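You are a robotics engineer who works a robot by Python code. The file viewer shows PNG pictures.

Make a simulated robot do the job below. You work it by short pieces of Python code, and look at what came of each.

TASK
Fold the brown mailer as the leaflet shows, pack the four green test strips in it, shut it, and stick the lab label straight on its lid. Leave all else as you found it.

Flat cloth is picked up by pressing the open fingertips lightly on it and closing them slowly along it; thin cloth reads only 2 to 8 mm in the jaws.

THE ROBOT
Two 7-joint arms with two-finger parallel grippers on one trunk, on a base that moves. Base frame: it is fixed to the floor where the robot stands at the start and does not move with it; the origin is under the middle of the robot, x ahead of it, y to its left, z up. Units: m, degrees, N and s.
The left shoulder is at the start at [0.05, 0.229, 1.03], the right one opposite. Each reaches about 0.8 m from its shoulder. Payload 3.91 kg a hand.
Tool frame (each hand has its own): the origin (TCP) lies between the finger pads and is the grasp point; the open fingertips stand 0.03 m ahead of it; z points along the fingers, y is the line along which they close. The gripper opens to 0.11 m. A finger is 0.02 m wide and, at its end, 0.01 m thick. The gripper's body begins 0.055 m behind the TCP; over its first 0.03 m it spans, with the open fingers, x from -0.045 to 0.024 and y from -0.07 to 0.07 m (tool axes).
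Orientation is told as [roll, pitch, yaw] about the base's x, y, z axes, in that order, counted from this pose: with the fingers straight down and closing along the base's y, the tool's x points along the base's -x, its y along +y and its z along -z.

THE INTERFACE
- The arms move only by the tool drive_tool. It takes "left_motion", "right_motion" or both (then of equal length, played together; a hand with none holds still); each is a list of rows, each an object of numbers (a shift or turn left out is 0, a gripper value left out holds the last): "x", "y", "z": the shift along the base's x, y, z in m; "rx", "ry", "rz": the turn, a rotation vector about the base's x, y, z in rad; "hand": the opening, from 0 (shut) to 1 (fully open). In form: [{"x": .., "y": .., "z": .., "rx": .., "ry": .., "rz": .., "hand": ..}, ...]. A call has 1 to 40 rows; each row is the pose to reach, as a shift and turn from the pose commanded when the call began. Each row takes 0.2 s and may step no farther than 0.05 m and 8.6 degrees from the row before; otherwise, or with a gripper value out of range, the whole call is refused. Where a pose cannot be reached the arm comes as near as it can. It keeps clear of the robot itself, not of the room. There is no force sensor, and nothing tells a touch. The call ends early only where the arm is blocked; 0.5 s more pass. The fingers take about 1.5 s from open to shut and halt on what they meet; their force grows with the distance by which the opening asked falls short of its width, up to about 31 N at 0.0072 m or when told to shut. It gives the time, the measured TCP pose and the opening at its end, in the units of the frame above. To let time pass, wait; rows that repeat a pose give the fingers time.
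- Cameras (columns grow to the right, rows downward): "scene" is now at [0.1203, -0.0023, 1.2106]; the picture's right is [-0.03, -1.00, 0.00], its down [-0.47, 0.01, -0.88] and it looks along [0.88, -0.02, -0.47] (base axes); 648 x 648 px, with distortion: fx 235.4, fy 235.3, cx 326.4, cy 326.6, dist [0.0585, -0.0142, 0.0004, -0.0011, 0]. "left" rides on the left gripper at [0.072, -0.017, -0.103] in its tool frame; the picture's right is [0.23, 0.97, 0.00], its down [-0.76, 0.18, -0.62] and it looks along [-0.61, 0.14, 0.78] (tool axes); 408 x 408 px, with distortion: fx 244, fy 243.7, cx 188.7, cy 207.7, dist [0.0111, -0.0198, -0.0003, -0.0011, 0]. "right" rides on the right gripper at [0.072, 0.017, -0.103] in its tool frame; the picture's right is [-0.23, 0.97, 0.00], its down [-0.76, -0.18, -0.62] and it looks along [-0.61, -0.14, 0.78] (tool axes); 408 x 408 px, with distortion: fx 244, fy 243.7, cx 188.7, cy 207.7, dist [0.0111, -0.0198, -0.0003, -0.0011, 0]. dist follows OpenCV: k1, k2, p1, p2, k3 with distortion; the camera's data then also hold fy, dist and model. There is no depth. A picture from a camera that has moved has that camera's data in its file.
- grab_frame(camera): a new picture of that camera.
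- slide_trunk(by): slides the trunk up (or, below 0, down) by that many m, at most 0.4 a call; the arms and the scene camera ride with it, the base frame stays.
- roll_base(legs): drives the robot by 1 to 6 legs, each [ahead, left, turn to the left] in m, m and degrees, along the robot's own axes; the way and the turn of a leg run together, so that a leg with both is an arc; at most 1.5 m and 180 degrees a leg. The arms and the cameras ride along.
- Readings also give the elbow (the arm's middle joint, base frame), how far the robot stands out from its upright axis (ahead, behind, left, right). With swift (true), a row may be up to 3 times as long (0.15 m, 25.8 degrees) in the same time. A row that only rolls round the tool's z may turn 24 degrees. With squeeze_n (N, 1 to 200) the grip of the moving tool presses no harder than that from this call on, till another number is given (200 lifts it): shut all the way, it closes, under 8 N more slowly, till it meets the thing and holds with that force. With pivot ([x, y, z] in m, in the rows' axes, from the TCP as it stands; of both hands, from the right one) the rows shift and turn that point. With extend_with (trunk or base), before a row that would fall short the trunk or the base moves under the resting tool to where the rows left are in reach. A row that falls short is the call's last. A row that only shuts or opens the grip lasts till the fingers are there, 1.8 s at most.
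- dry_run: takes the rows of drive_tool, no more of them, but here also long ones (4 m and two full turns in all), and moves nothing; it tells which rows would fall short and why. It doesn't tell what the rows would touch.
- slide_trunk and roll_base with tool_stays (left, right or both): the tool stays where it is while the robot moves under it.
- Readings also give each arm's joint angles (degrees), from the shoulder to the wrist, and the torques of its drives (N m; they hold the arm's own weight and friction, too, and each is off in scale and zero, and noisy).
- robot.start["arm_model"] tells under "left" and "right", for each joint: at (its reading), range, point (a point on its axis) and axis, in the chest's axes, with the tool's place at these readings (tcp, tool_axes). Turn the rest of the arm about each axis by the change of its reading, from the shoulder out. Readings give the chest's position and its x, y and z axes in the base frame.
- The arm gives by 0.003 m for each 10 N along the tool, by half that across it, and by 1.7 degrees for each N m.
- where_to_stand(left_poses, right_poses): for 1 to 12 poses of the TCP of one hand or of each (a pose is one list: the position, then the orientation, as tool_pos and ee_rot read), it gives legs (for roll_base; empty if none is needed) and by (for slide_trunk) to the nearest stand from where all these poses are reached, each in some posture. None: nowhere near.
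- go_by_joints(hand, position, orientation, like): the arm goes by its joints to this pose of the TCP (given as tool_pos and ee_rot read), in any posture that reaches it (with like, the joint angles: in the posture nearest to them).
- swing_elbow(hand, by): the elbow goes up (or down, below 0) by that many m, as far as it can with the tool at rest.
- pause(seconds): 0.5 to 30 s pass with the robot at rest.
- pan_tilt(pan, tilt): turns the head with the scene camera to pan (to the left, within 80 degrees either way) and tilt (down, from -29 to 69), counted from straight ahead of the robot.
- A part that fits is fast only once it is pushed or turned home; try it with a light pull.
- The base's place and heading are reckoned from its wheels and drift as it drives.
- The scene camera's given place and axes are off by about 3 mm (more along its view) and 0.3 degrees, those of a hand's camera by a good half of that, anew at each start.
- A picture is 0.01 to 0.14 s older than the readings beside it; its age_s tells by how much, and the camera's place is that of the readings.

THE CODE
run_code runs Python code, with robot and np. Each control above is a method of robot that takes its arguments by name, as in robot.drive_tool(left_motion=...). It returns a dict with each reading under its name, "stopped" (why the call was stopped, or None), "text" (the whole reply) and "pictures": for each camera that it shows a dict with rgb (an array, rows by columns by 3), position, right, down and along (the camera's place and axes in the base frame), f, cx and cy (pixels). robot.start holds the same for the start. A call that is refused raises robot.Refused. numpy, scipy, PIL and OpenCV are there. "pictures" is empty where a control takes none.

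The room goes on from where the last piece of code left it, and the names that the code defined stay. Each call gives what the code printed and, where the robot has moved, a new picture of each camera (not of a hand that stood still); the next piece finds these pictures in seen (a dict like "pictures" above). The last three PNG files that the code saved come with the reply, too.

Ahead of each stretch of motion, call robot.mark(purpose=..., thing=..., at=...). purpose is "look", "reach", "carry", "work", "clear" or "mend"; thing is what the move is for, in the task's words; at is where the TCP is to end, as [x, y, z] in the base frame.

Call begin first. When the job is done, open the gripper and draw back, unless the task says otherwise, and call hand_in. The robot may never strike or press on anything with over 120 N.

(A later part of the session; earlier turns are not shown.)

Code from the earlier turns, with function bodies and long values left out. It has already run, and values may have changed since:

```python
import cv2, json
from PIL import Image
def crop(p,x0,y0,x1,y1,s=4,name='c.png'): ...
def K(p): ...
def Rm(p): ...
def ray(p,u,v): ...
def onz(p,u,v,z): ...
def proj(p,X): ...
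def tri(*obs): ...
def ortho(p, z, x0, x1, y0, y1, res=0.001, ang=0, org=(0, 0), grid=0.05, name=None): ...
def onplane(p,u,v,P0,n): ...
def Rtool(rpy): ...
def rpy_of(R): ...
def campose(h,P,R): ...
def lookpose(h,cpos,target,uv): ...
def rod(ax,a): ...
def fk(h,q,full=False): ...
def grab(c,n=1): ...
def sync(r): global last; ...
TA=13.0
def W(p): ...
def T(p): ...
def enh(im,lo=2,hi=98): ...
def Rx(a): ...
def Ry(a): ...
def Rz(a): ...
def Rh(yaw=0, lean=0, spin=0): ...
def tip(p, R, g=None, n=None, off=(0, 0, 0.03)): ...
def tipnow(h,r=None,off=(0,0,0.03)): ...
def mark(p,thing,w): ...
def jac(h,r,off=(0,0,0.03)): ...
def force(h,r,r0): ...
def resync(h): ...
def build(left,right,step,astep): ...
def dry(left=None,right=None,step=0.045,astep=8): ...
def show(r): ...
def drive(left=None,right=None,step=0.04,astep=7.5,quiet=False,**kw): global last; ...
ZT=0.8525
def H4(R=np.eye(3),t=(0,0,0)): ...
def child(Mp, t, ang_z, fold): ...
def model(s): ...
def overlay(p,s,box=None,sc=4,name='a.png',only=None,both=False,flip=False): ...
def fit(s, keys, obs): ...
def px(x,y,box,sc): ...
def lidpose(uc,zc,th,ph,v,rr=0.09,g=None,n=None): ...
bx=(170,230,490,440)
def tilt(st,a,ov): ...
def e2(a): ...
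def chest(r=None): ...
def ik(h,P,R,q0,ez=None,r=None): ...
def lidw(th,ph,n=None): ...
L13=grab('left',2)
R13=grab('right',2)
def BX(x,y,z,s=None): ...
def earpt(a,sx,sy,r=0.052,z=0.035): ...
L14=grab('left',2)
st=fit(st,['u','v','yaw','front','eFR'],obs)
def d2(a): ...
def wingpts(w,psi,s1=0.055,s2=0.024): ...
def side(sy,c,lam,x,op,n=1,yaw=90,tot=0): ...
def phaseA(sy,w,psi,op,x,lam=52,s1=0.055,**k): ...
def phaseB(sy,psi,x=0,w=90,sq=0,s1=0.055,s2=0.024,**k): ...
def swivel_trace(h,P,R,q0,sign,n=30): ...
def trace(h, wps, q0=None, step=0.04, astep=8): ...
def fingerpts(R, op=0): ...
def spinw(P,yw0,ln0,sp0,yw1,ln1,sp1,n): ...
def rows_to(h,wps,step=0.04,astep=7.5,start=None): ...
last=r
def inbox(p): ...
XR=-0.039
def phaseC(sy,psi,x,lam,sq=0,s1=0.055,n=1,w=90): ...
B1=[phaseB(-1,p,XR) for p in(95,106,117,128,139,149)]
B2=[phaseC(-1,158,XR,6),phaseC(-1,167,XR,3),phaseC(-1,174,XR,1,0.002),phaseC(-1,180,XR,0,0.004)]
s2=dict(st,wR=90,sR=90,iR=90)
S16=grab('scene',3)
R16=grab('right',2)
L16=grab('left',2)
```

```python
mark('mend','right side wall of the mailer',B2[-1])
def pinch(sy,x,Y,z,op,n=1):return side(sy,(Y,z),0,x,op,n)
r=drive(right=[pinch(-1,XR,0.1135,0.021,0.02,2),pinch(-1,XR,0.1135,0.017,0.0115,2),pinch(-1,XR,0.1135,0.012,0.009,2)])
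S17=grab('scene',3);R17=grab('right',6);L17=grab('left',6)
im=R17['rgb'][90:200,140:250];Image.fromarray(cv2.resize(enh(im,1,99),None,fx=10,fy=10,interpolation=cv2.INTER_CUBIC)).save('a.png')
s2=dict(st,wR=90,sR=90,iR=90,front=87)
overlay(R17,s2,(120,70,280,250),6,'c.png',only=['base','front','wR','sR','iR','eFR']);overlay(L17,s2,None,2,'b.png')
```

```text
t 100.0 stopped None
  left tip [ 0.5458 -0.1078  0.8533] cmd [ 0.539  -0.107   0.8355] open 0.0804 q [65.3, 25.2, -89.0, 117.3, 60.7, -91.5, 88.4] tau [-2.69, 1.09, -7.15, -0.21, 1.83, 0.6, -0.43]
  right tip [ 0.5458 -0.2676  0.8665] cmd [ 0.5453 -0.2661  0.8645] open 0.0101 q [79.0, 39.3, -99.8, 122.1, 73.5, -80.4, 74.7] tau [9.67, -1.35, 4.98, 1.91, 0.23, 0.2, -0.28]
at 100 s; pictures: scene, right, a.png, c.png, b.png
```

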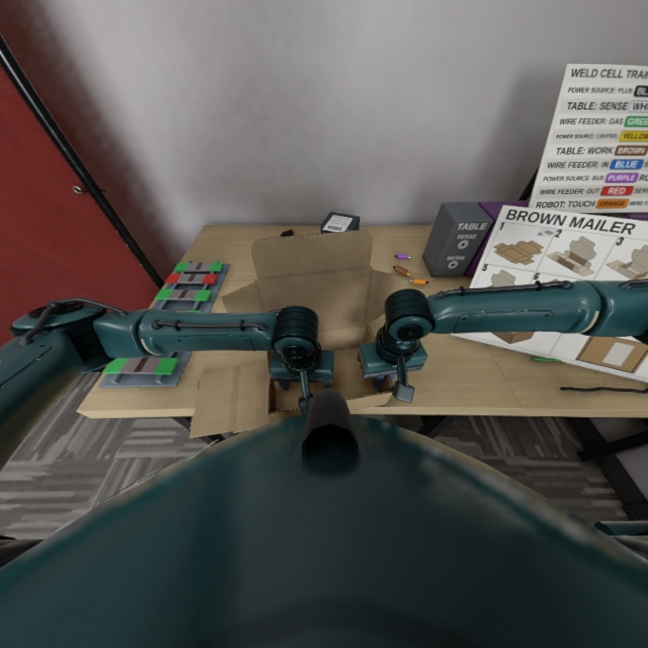

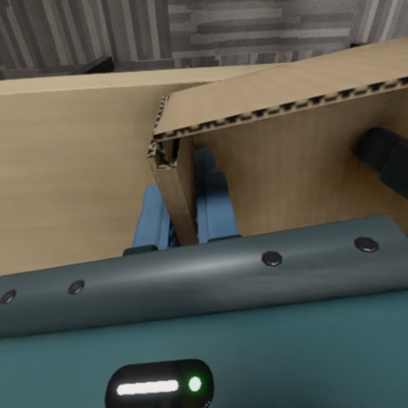

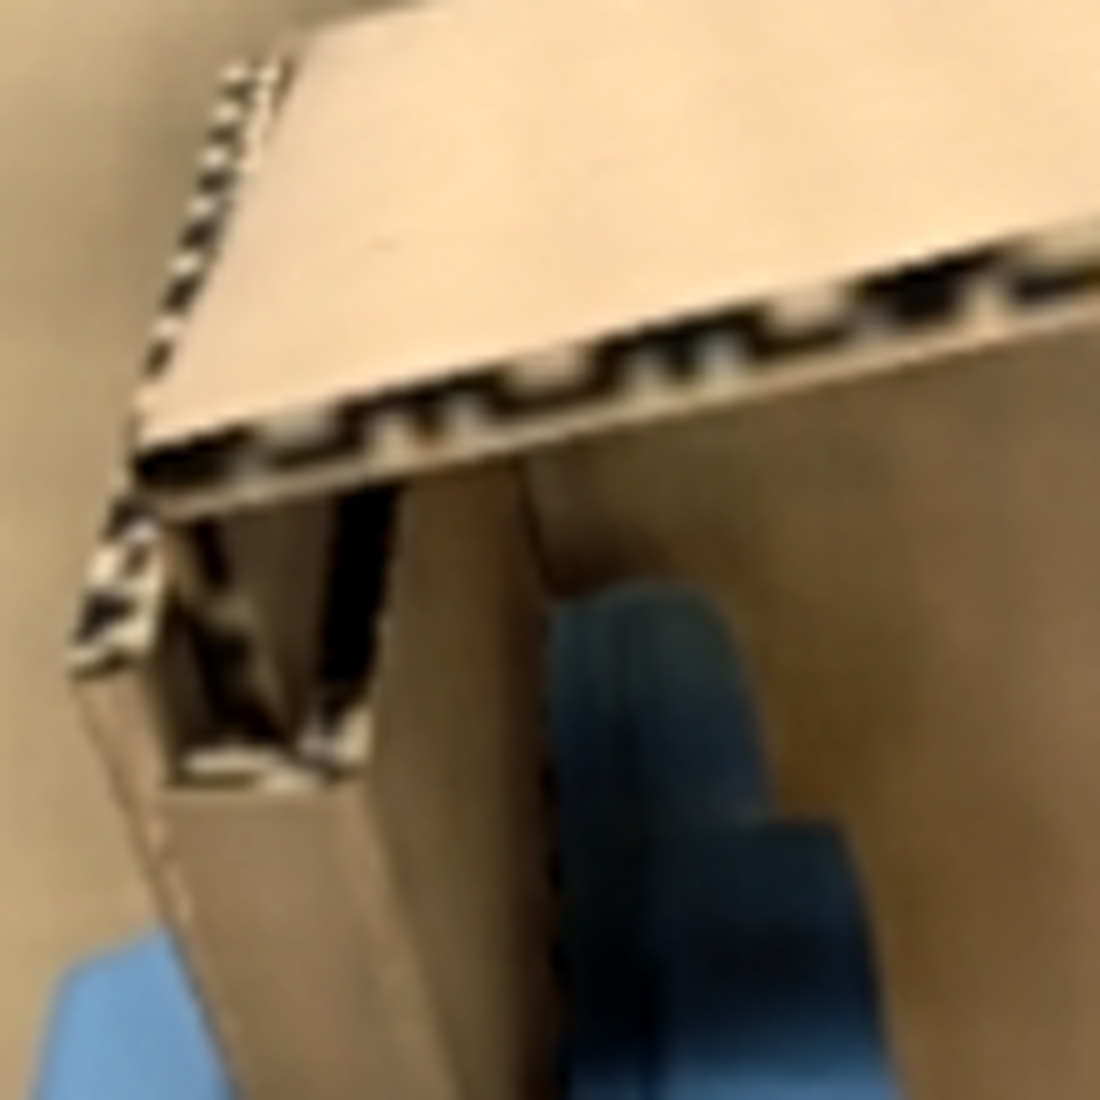

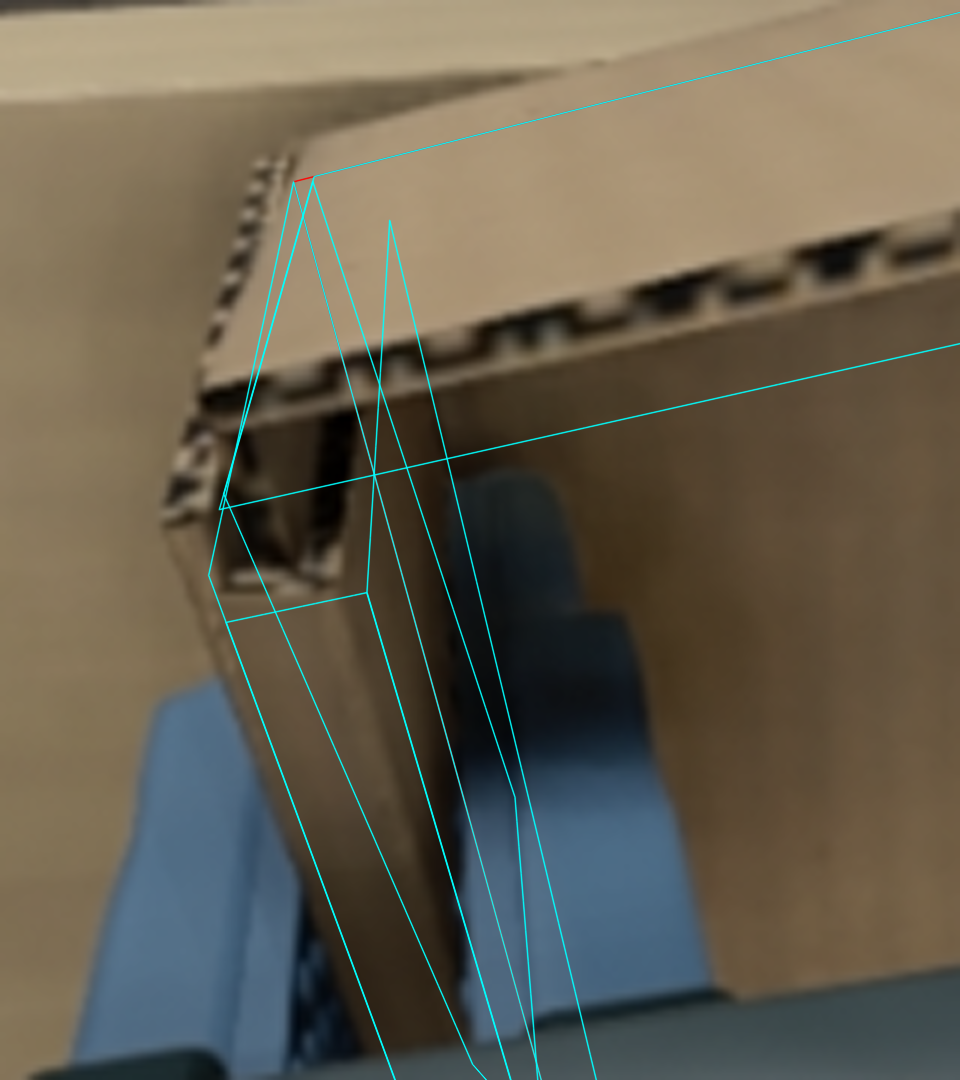

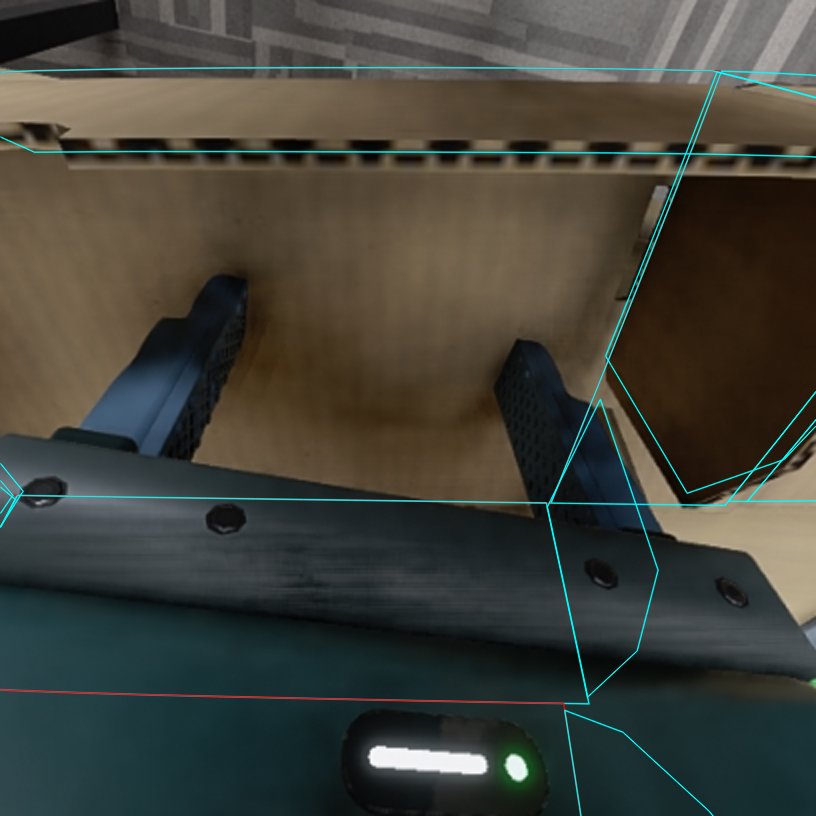

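```python
r=drive(right=[side(-1,(0.118,0.012),-3.5,XR,0.009,2),side(-1,(0.118,0.009),-3.5,XR,0.006,2)])
S18=grab('scene',3);R18=grab('right',6);L18=grab('left',2)
im=np.hstack([R17['rgb'][90:200,140:220],R18['rgb'][90:200,140:220]]);Image.fromarray(cv2.resize(enh(im,1,99),None,fx=9,fy=9,interpolation=cv2.INTER_CUBIC)).save('a.png')
overlay(R18,s2,(120,70,280,250),6,'c.png',only=['base','front','wR','sR','iR','eFR'])
```

```text
t 101.0 stopped None
  left tip [ 0.5458 -0.1078  0.8533] cmd [ 0.539  -0.107   0.8355] open 0.0804 q [65.3, 25.2, -89.0, 117.3, 60.6, -91.5, 88.4] tau [-3.05, 0.84, -7.41, -0.37, 1.87, 0.51, -0.45]
  right tip [ 0.5458 -0.2684  0.8663] cmd [ 0.5461 -0.2705  0.8615] open 0.0101 q [79.2, 38.2, -100.2, 121.6, 73.4, -82.0, 75.4] tau [8.85, 1.88, 2.95, -0.59, -0.55, -1.39, -0.36]
at 101 s; pictures: scene, a.png, c.png
```

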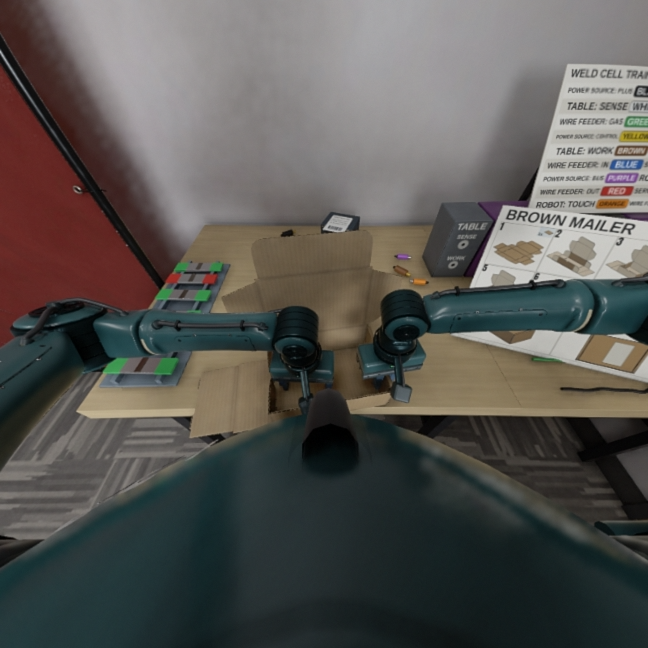

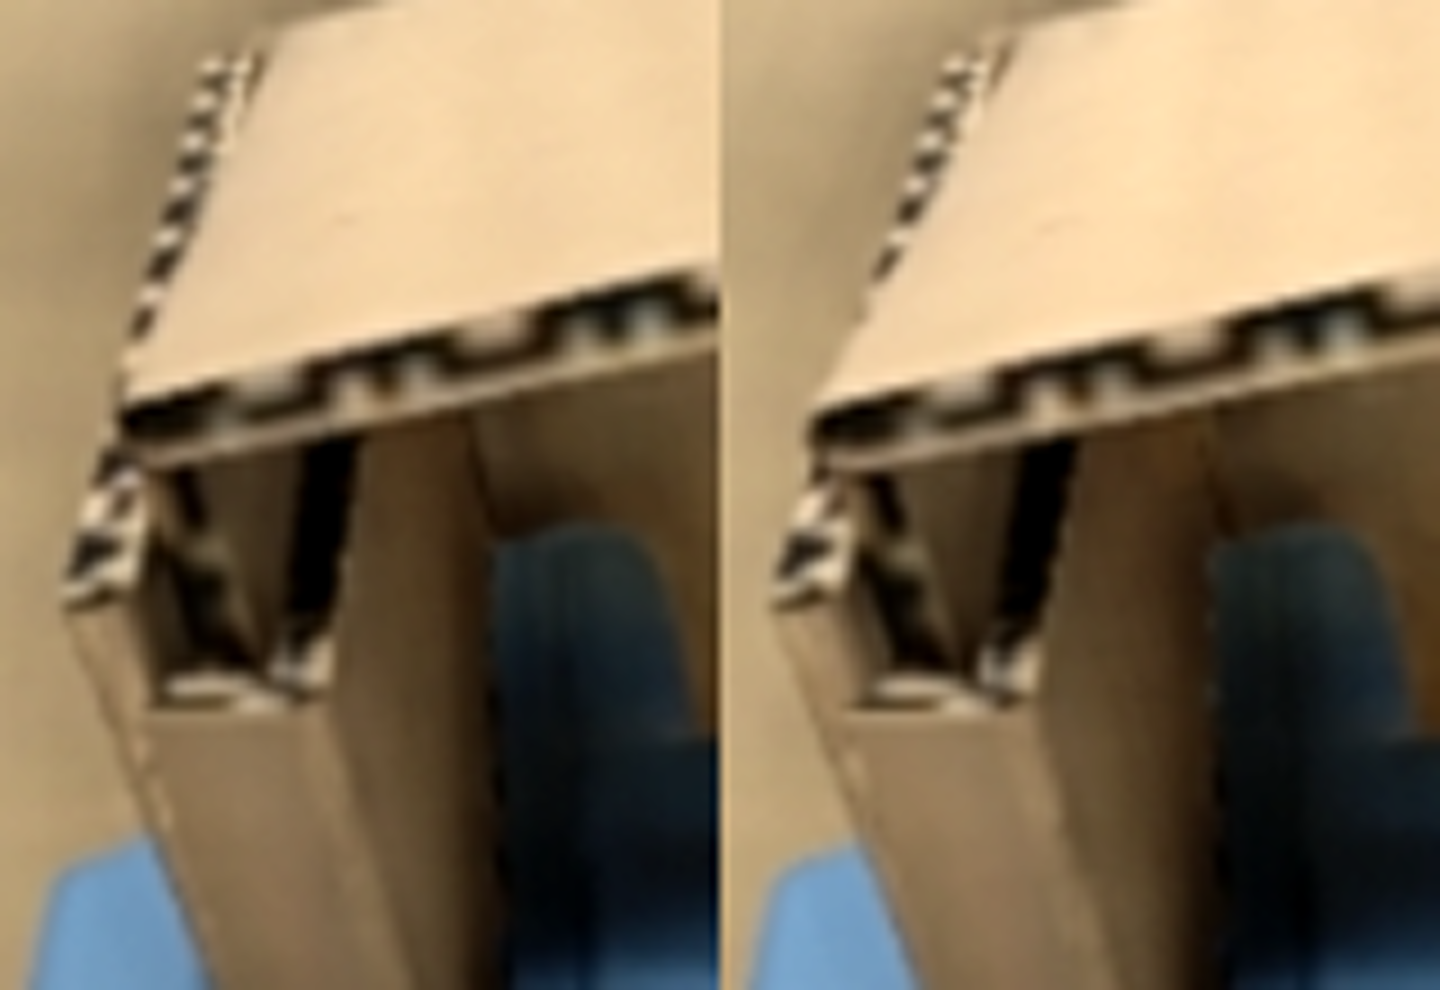

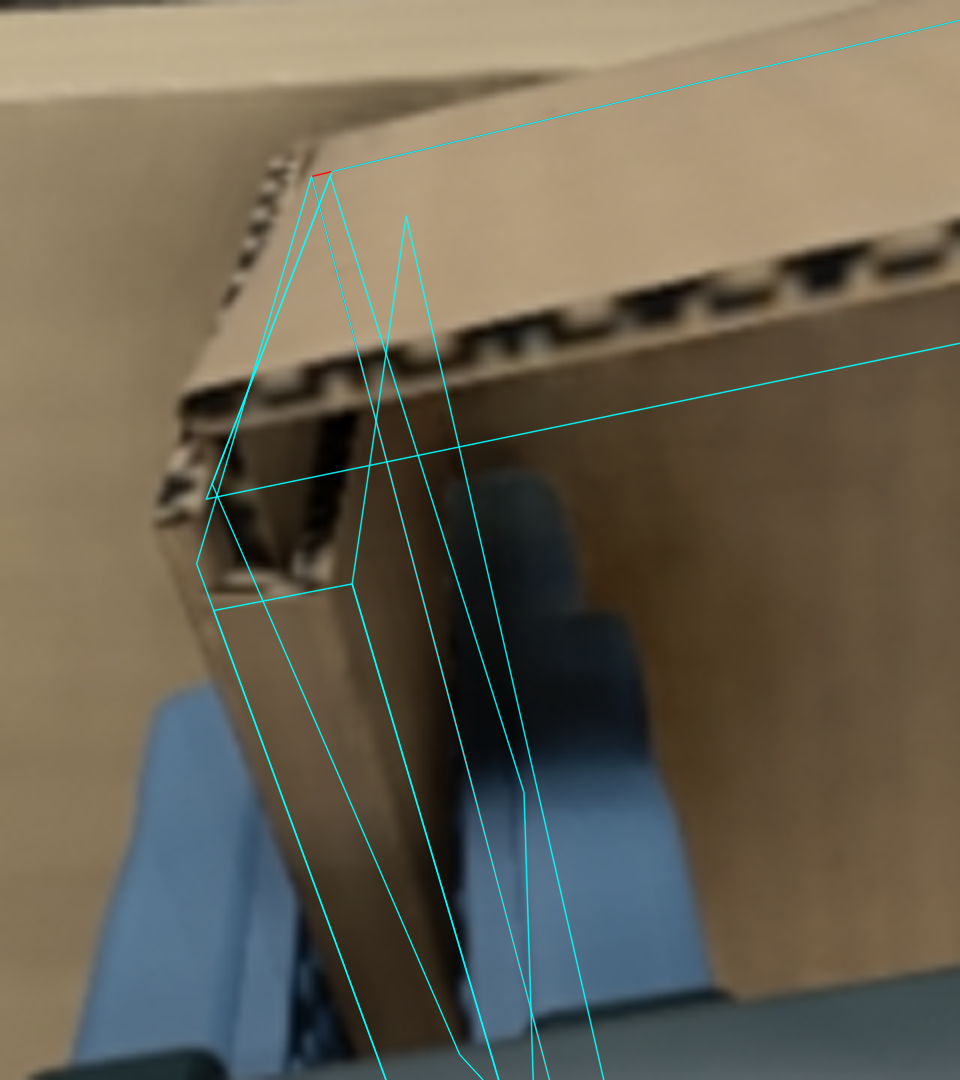

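```python
r=drive(right=[side(-1,(0.116,0.013),-2,XR,0.03,2)])
R19=grab('right',6)
im=np.hstack([R18['rgb'][90:200,140:220],R19['rgb'][90:200,140:220]]);Image.fromarray(cv2.resize(enh(im,1,99),None,fx=9,fy=9,interpolation=cv2.INTER_CUBIC)).save('a.png')
```

```text
t 101.7 stopped None
  left tip [ 0.5458 -0.1078  0.8533] cmd [ 0.539  -0.107   0.8355] open 0.0804 q [65.3, 25.2, -89.0, 117.3, 60.7, -91.5, 88.4] tau [-2.7, 1.51, -7.1, -0.26, 1.76, 0.64, -0.46]
  right tip [ 0.5457 -0.2685  0.866 ] cmd [ 0.5457 -0.2686  0.8655] open 0.0297 q [79.2, 38.0, -100.1, 121.6, 73.4, -82.3, 75.6] tau [10.63, -0.39, 5.23, 1.71, 0.11, -0.54, -0.23]
at 102 s; pictures: scene, right, a.png
```

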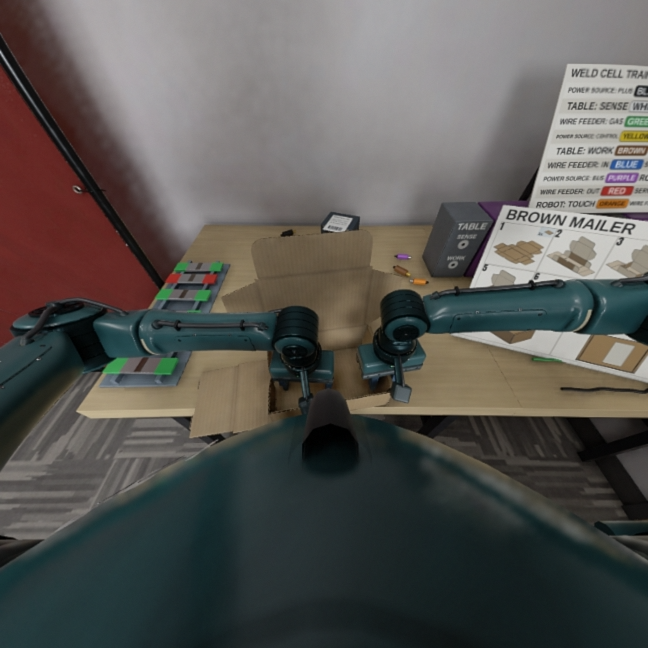

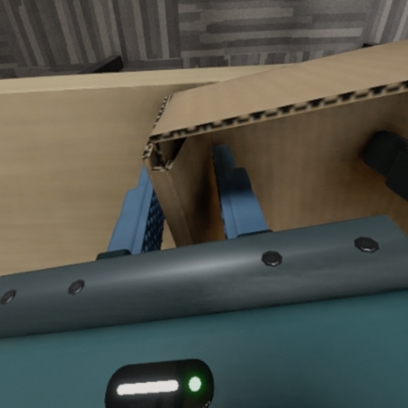

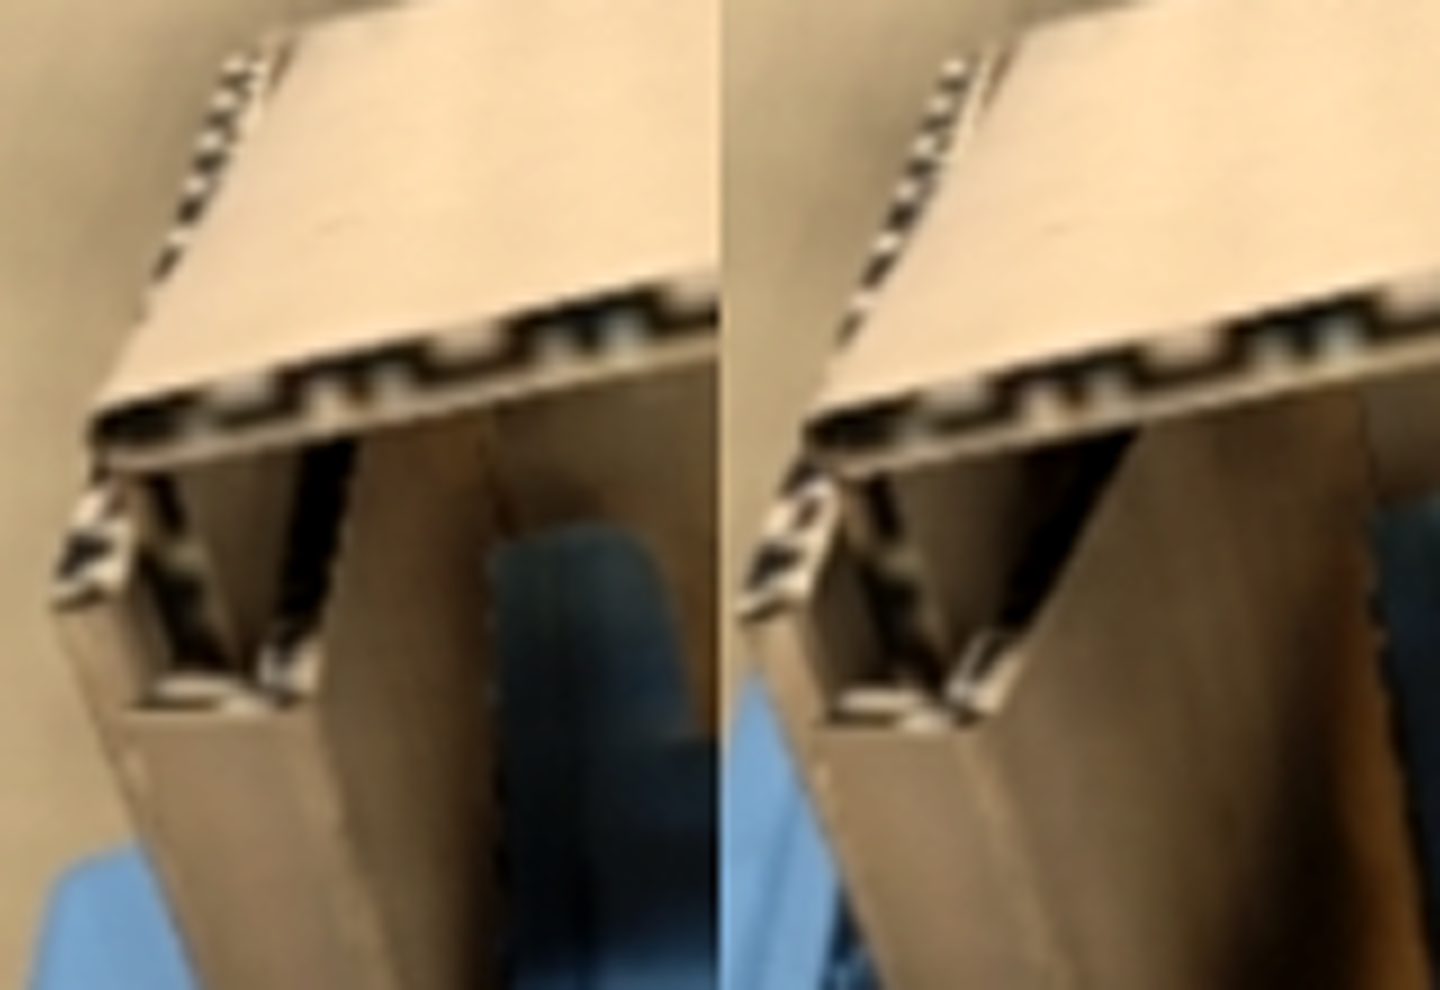

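```python
def onbox(p,uv,axis,val):
    o,d=ray(p,*uv);o=inbox(T(o));d=Rz(-st['yaw'])@T(d);return o+d*(val-o[axis])/d[axis]
b9=(140,90,220,200)
print('cam',inbox(T(R18['position'])))
for nm,uv,x in[('outer top out',(55,610),-0.0772),('outer top in',(118,595),-0.0772),('strip a',(128,722),-0.0742),('strip b',(283,722),-0.0742),('inner top in',(312,700),-0.0742),('inner top out',(258,690),-0.0742),('inner mid in',(355,440),-0.0735)]:
    print(nm,onbox(R18,px(*uv,b9,9),0,x),onbox(R18,px(*uv,b9,9),0,x-0.003))
b6=(120,70,280,250)
print('wall foot',onbox(R18,px(272,160,b6,6),2,-0.001),'front foot',onbox(R18,px(520,75,b6,6),2,-0.001),onbox(R18,px(830,12,b6,6),2,-0.001))
print('front top',onbox(R18,px(182,402,b6,6),2,0.0755),onbox(R18,px(940,222,b6,6),2,0.0755),onbox(R18,px(940,282,b6,6),2,0.0755))
crop(S18,290,300,420,420,9,'a.png')
im=L14['rgb'];crop(L13,300,60,408,190,9,'b.png')
```

```text
cam [-0.1121 -0.0949  0.1454]
outer top out [-0.0772 -0.1208  0.0688] [-0.0802 -0.1186  0.0753]
outer top in [-0.0772 -0.1183  0.0686] [-0.0802 -0.1163  0.0752]
strip a [-0.0742 -0.1182  0.0732] [-0.0772 -0.1163  0.0789]
strip b [-0.0742 -0.1119  0.0755] [-0.0772 -0.1106  0.081 ]
inner top in [-0.0742 -0.1109  0.0742] [-0.0772 -0.1096  0.0799]
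inner top out [-0.0742 -0.1131  0.0727] [-0.0772 -0.1117  0.0784]
inner mid in [-0.0735 -0.111   0.0492] [-0.0765 -0.1098  0.0566]
wall foot [-0.0792 -0.1209 -0.001 ] front foot [-0.0812 -0.0968 -0.001 ] [-0.0801 -0.0693 -0.001 ]
front top [-0.0865 -0.115   0.0755] [-0.0872 -0.0783  0.0755] [-0.0844 -0.0783  0.0755]
at 102 s; pictures: a.png, b.png
```

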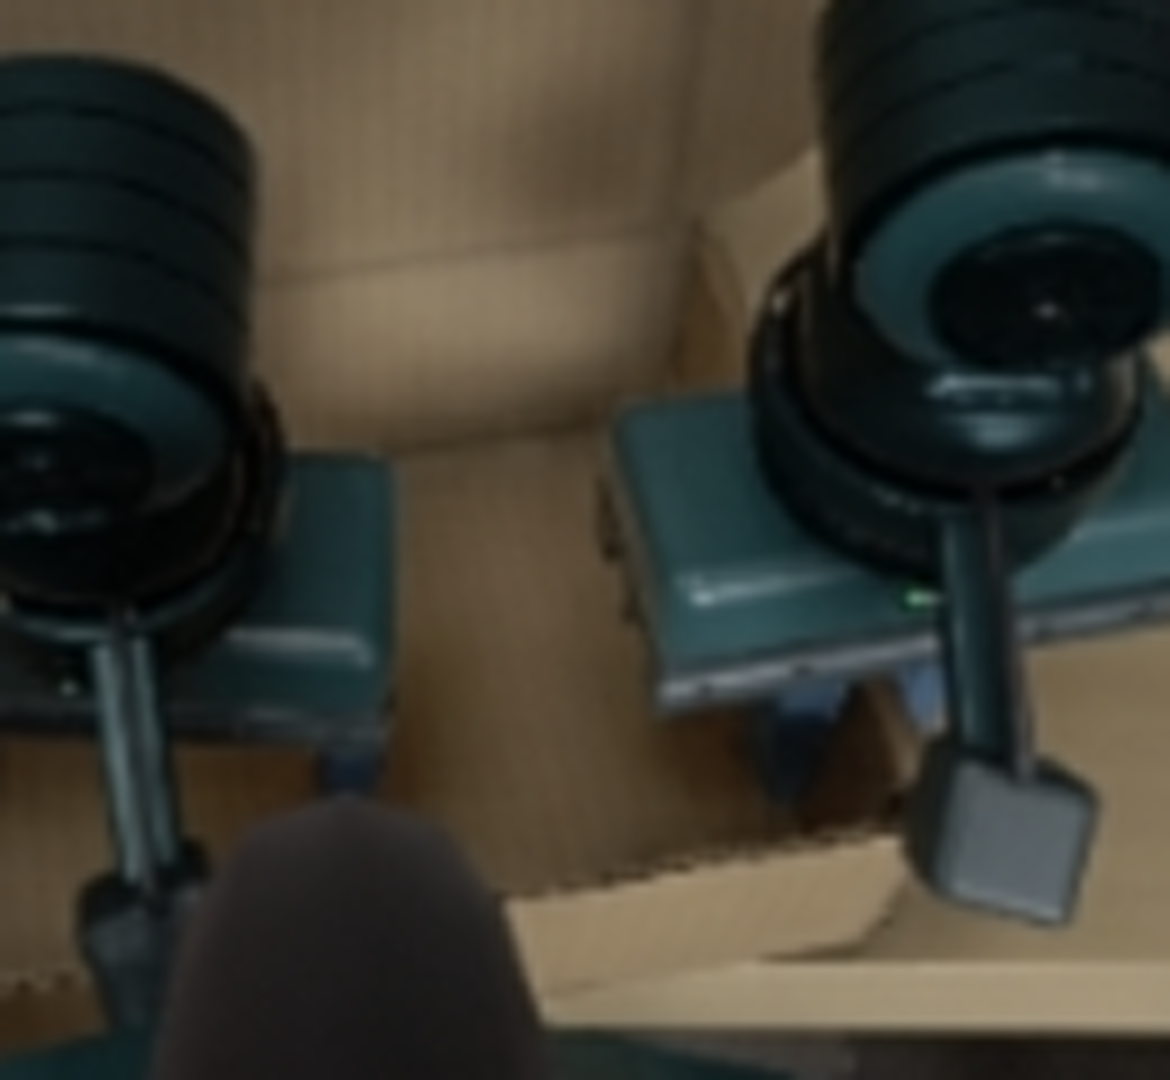

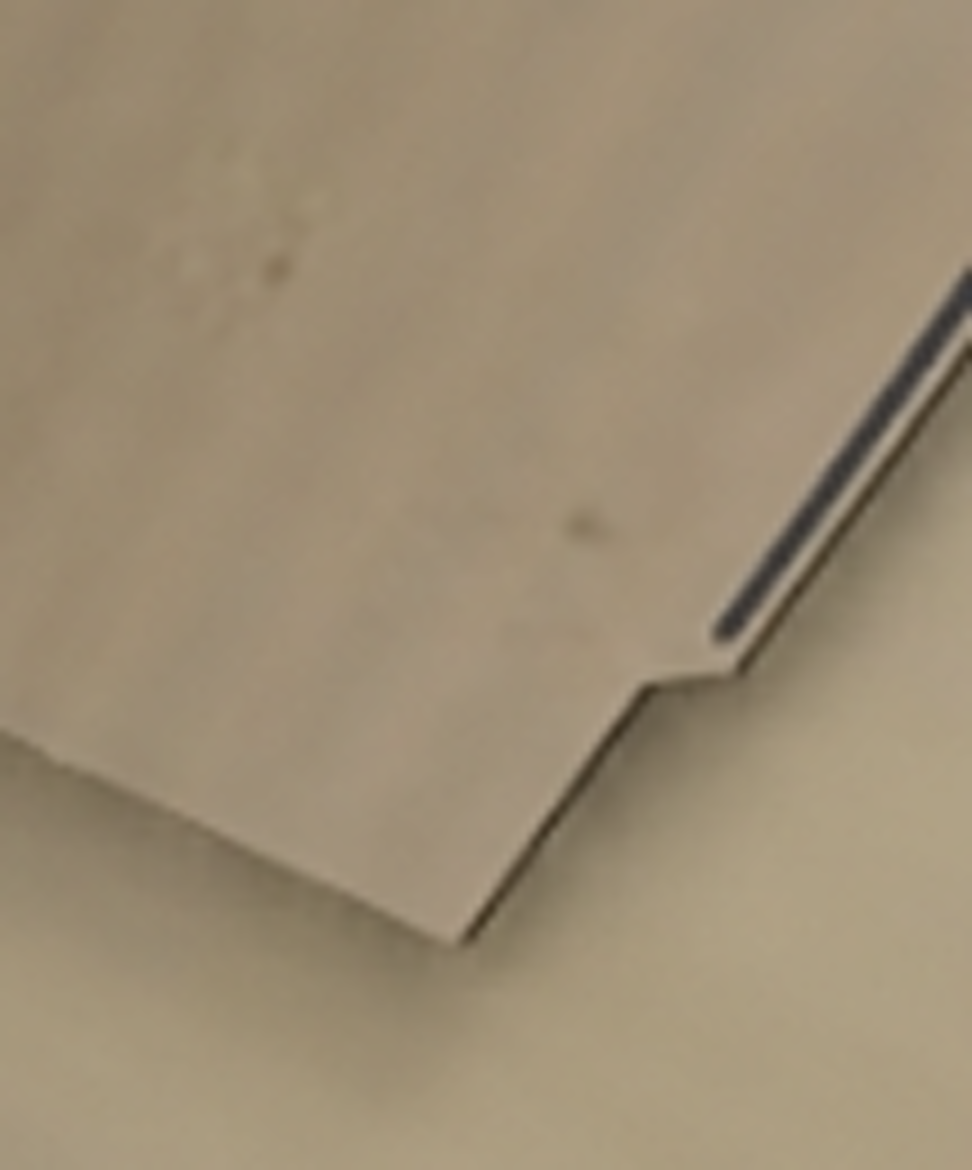

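```python
a=ortho(L13,ZT,0.555,0.635,-0.06,0.14,0.00013,ang=TA,grid=0.01);Image.fromarray(enh(a,1,99)).save('a.png')
a=ortho(R13,ZT,0.47,0.62,-0.30,-0.22,0.00013,ang=TA,grid=0.01);Image.fromarray(enh(a,1,99)).save('b.png')
```

```text
at 102 s; pictures: a.png, b.png
```

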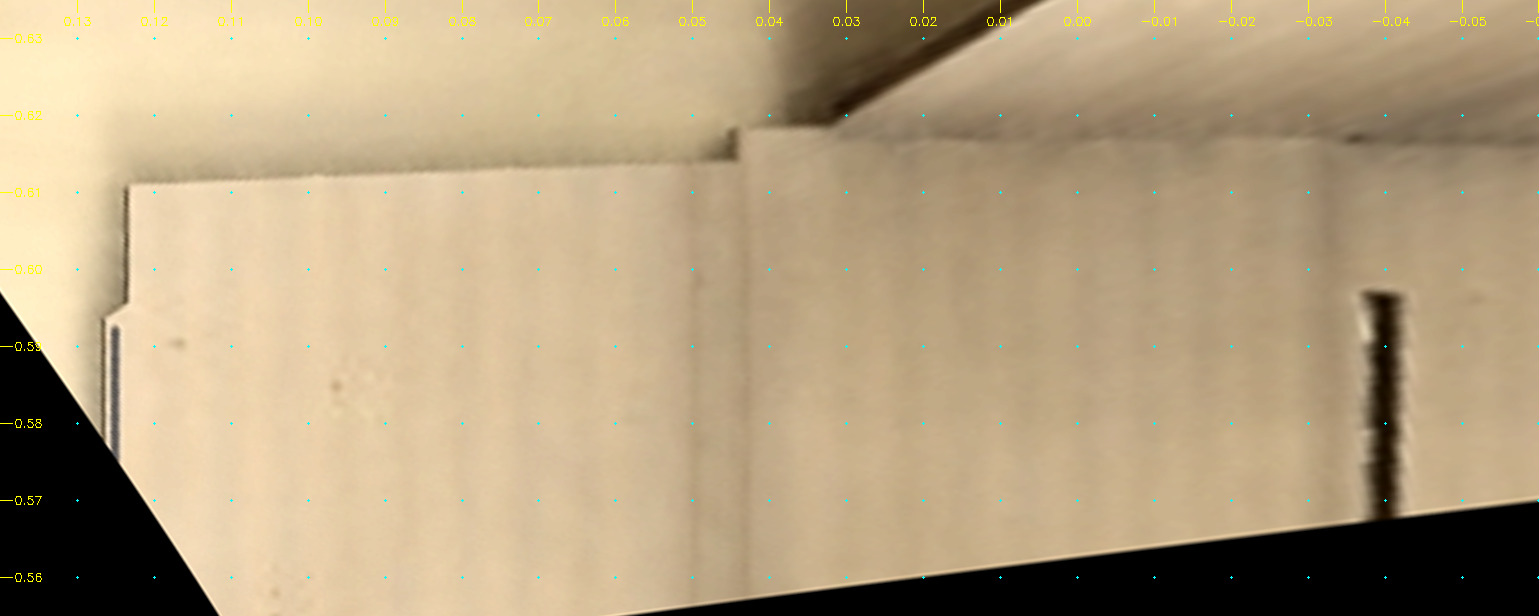

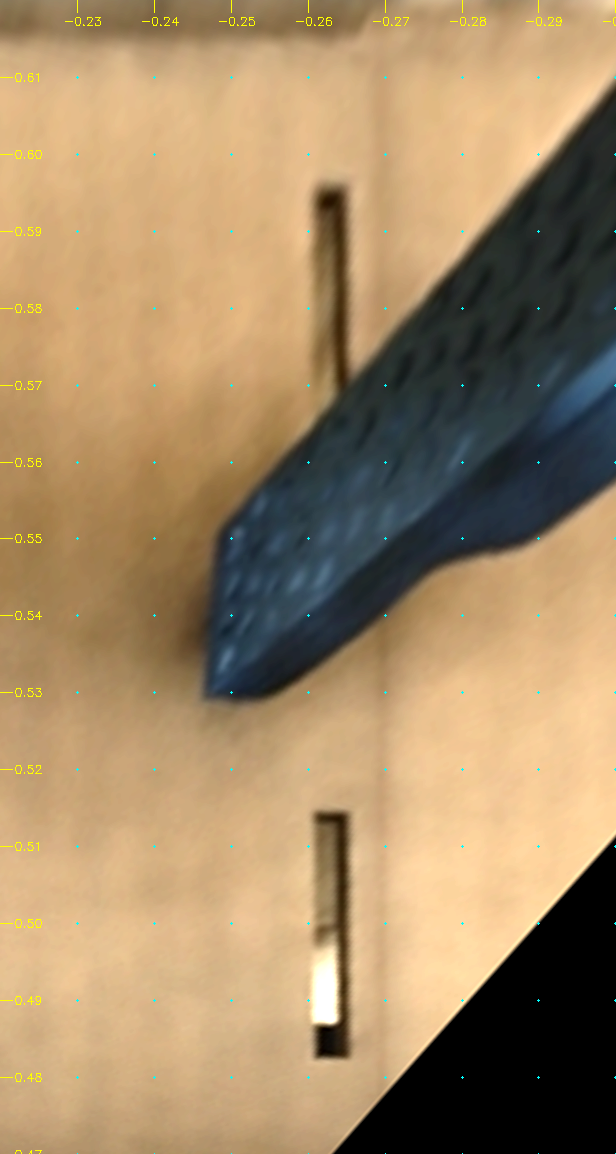

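```python
r=drive(right=[side(-1,(0.1158,0.02),-1,XR,0.02,1),side(-1,(0.1158,0.02),-1,XR,0,2)])
rb=last;R20=grab('right',4)
r=drive(right=[side(-1,(0.1158,0.0),-1,XR,0,4)])
print(force('right',r,rb))
R21=grab('right',4)
im=np.hstack([R20['rgb'][90:200,140:220],R21['rgb'][90:200,140:220]]);Image.fromarray(cv2.resize(enh(im,1,99),None,fx=9,fy=9,interpolation=cv2.INTER_CUBIC)).save('a.png')
```

```text
t 102.6 stopped None
  left tip [ 0.5458 -0.1078  0.8533] cmd [ 0.539  -0.107   0.8355] open 0.0804 q [65.3, 25.2, -89.0, 117.3, 60.7, -91.5, 88.3] tau [-2.53, 0.94, -7.21, -0.38, 1.76, 0.53, -0.42]
  right tip [ 0.546  -0.2682  0.8729] cmd [ 0.5457 -0.2684  0.8725] open 0.0084 q [79.5, 39.2, -99.1, 122.5, 74.2, -81.7, 75.0] tau [10.92, 0.78, 5.58, 1.53, -0.08, -0.6, -0.27]
t 103.8 stopped None
  left tip [ 0.5453 -0.1083  0.8531] cmd [ 0.539  -0.107   0.8355] open 0.0804 q [65.3, 25.2, -89.1, 117.3, 60.4, -91.4, 88.2] tau [-2.67, 0.45, -7.55, 0.06, 2.36, 0.39, -0.31]
  right tip [ 0.5474 -0.2675  0.8657] cmd [ 0.5457 -0.2684  0.8525] open 0.0088 q [78.5, 39.2, -99.3, 122.0, 72.7, -81.1, 74.9] tau [1.91, -0.15, -2.31, -0.76, -0.3, 0.48, -0.28]
[  1.3   4.7 -32.5]
at 104 s; pictures: scene, right, a.png
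```

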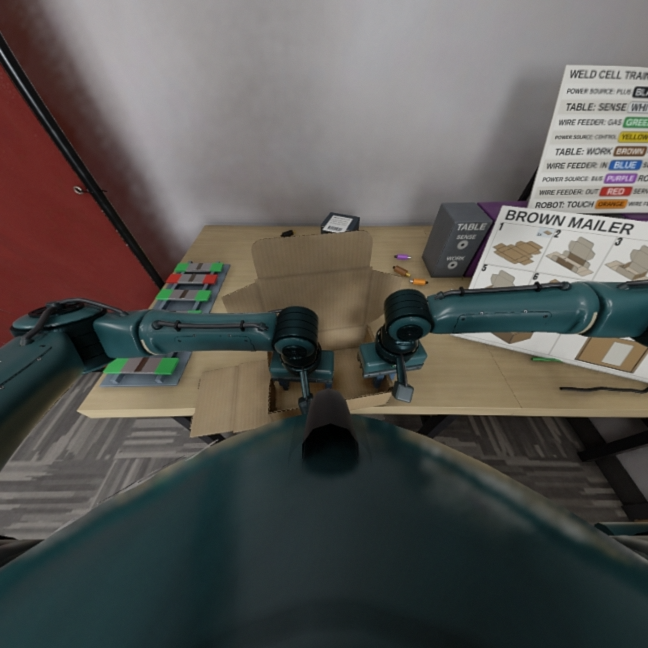

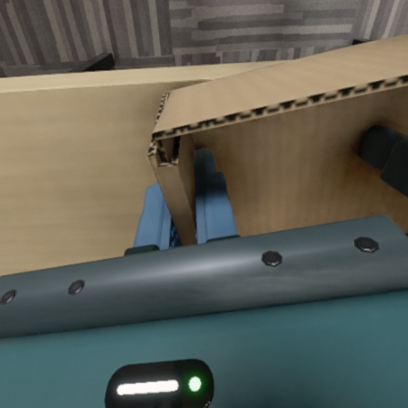

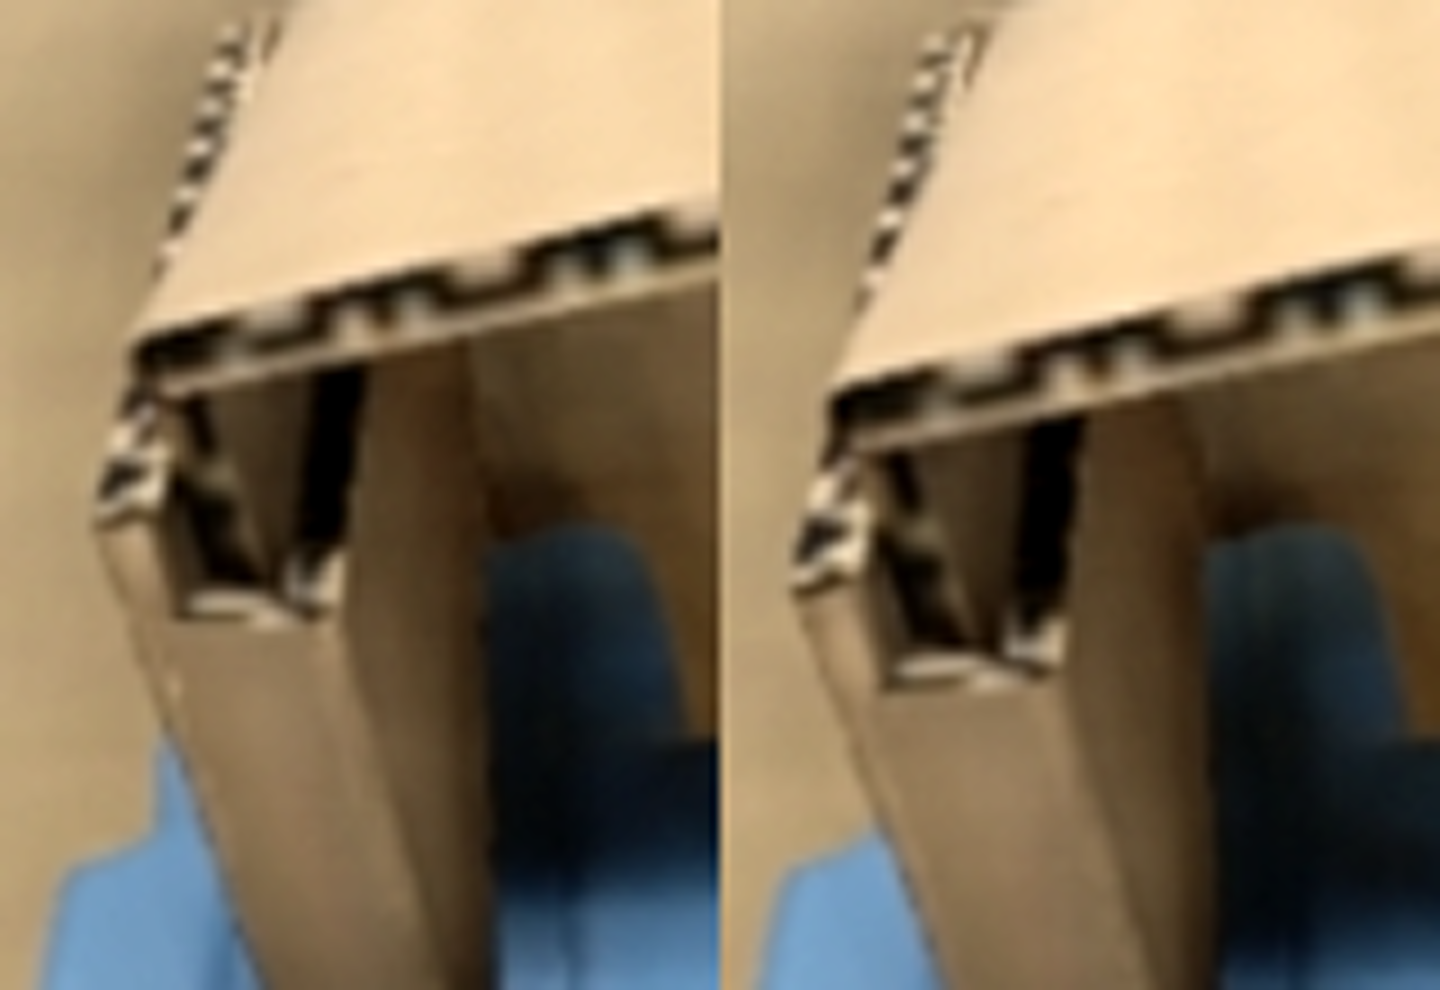

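```python
r=drive(right=[side(-1,(0.1155,0.0125),-1,XR,0,1),side(-1,(0.1155,0.0125),-1,XR,0.026,1)])
R22=grab('right',4)
im=np.hstack([R21['rgb'][90:200,140:220],R22['rgb'][90:200,140:220]]);Image.fromarray(cv2.resize(enh(im,1,99),None,fx=9,fy=9,interpolation=cv2.INTER_CUBIC)).save('a.png')
```

```text
t 104.5 stopped None
  left tip [ 0.5453 -0.1082  0.8531] cmd [ 0.539  -0.107   0.8355] open 0.0804 q [65.3, 25.2, -89.0, 117.4, 60.7, -91.5, 88.3] tau [-2.79, 1.09, -7.11, -0.55, 1.66, 0.58, -0.43]
  right tip [ 0.5461 -0.2667  0.8646] cmd [ 0.5456 -0.2681  0.865 ] open 0.0258 q [78.5, 38.8, -99.3, 121.7, 73.4, -81.7, 74.9] tau [11.09, -0.49, 5.26, 1.57, 0.22, -0.37, -0.29]
at 105 s; pictures: scene, right, a.png
```

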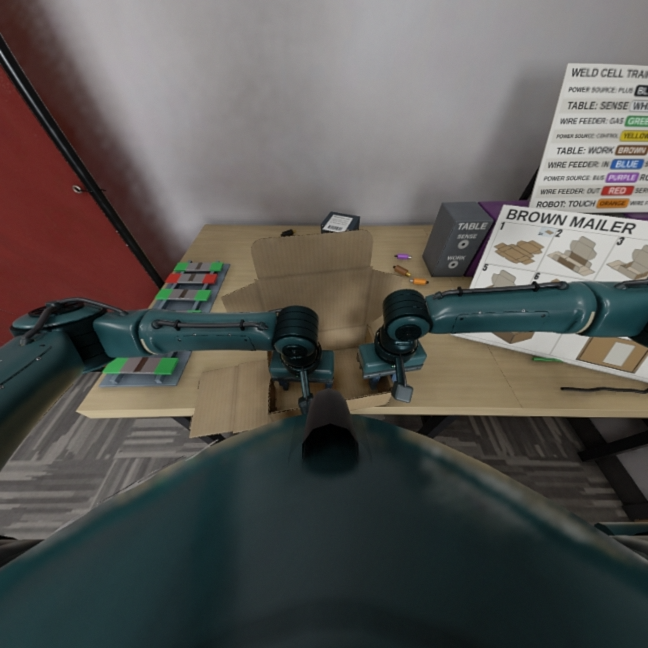

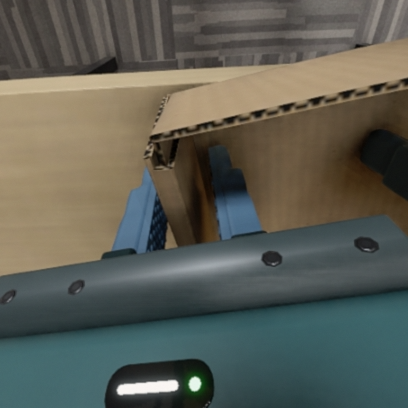

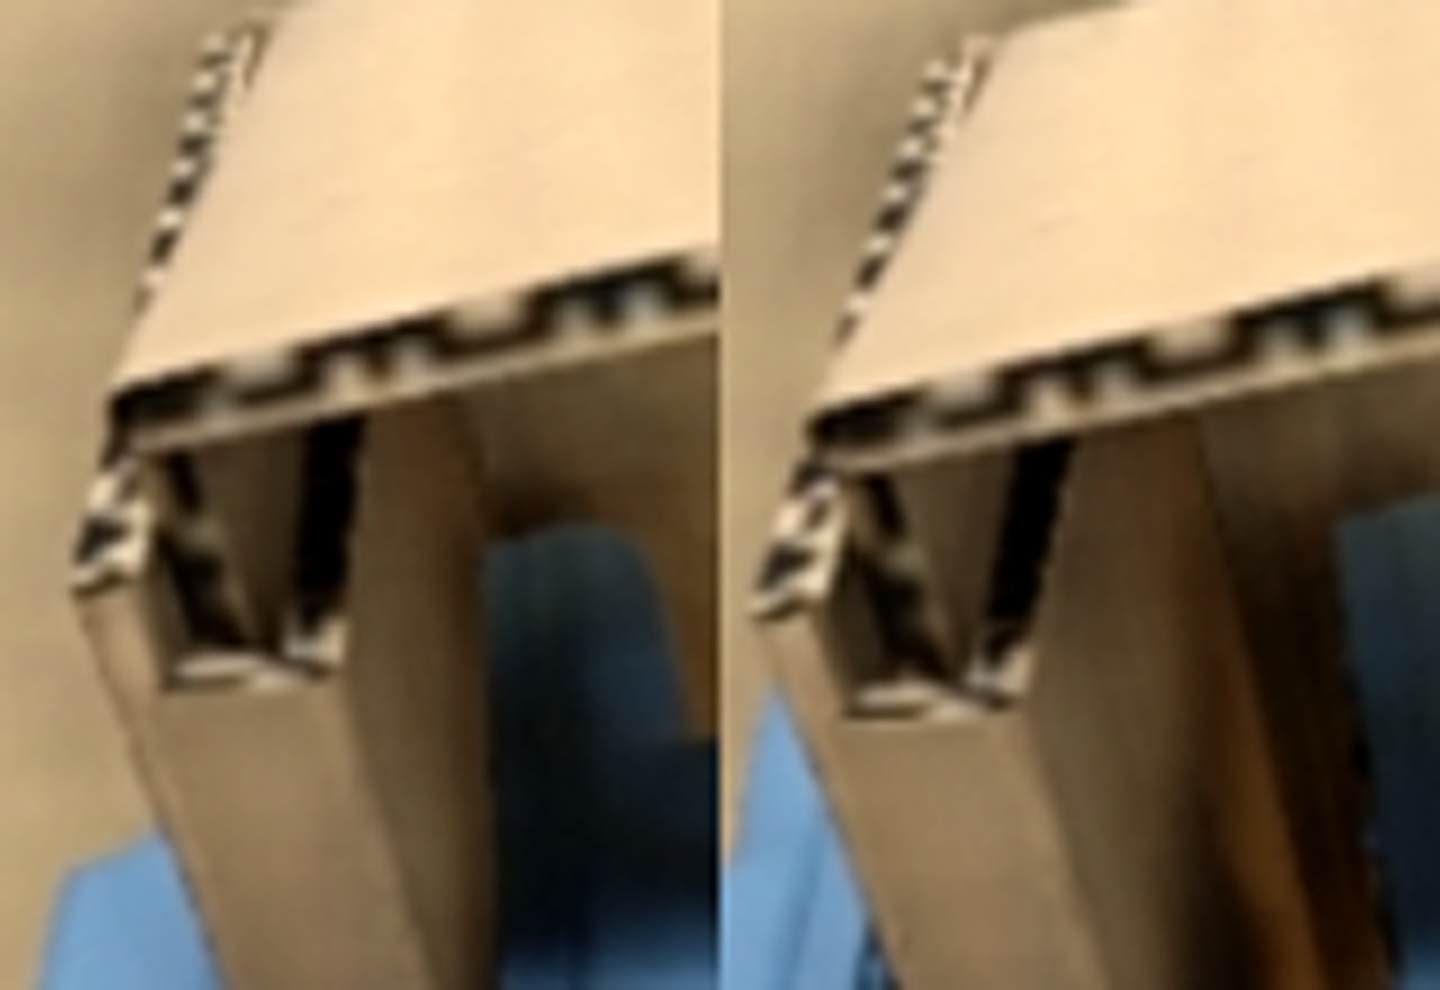

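```python
w=side(-1,(0.1155,0.095),0,-0.005,0.04,3)
mark('clear','right side wall of the mailer',w)
r=drive(right=[side(-1,(0.1165,0.02),0,XR,0.045,2),side(-1,(0.1165,0.06),0,XR+0.01,0.045,2),w])
R23=grab('right',6);S23=grab('scene',4)
s2=dict(st,wR=90,sR=80,iR=100,front=85.5,back=85)
overlay(R23,s2,(100,0,320,220),5,'a.png',only=['base','front','wR','sR','iR','eFR'],both=True);overlay(S23,s2,bx,4,'b.png')
```

```text
t 106.3 stopped None
  left tip [ 0.5452 -0.1082  0.8531] cmd [ 0.539  -0.107   0.8355] open 0.0804 q [65.1, 25.2, -89.2, 117.2, 60.4, -91.3, 88.2] tau [-2.49, 1.36, -7.06, -0.32, 1.76, 0.63, -0.38]
  right tip [ 0.5795 -0.2625  0.9477] cmd [ 0.5791 -0.2621  0.9475] open 0.04 q [87.0, 38.0, -91.8, 118.3, 86.0, -88.0, 69.9] tau [11.39, -0.79, 5.64, 0.58, 0.1, -0.3, -0.24]
at 106 s; pictures: scene, right, b.png
```

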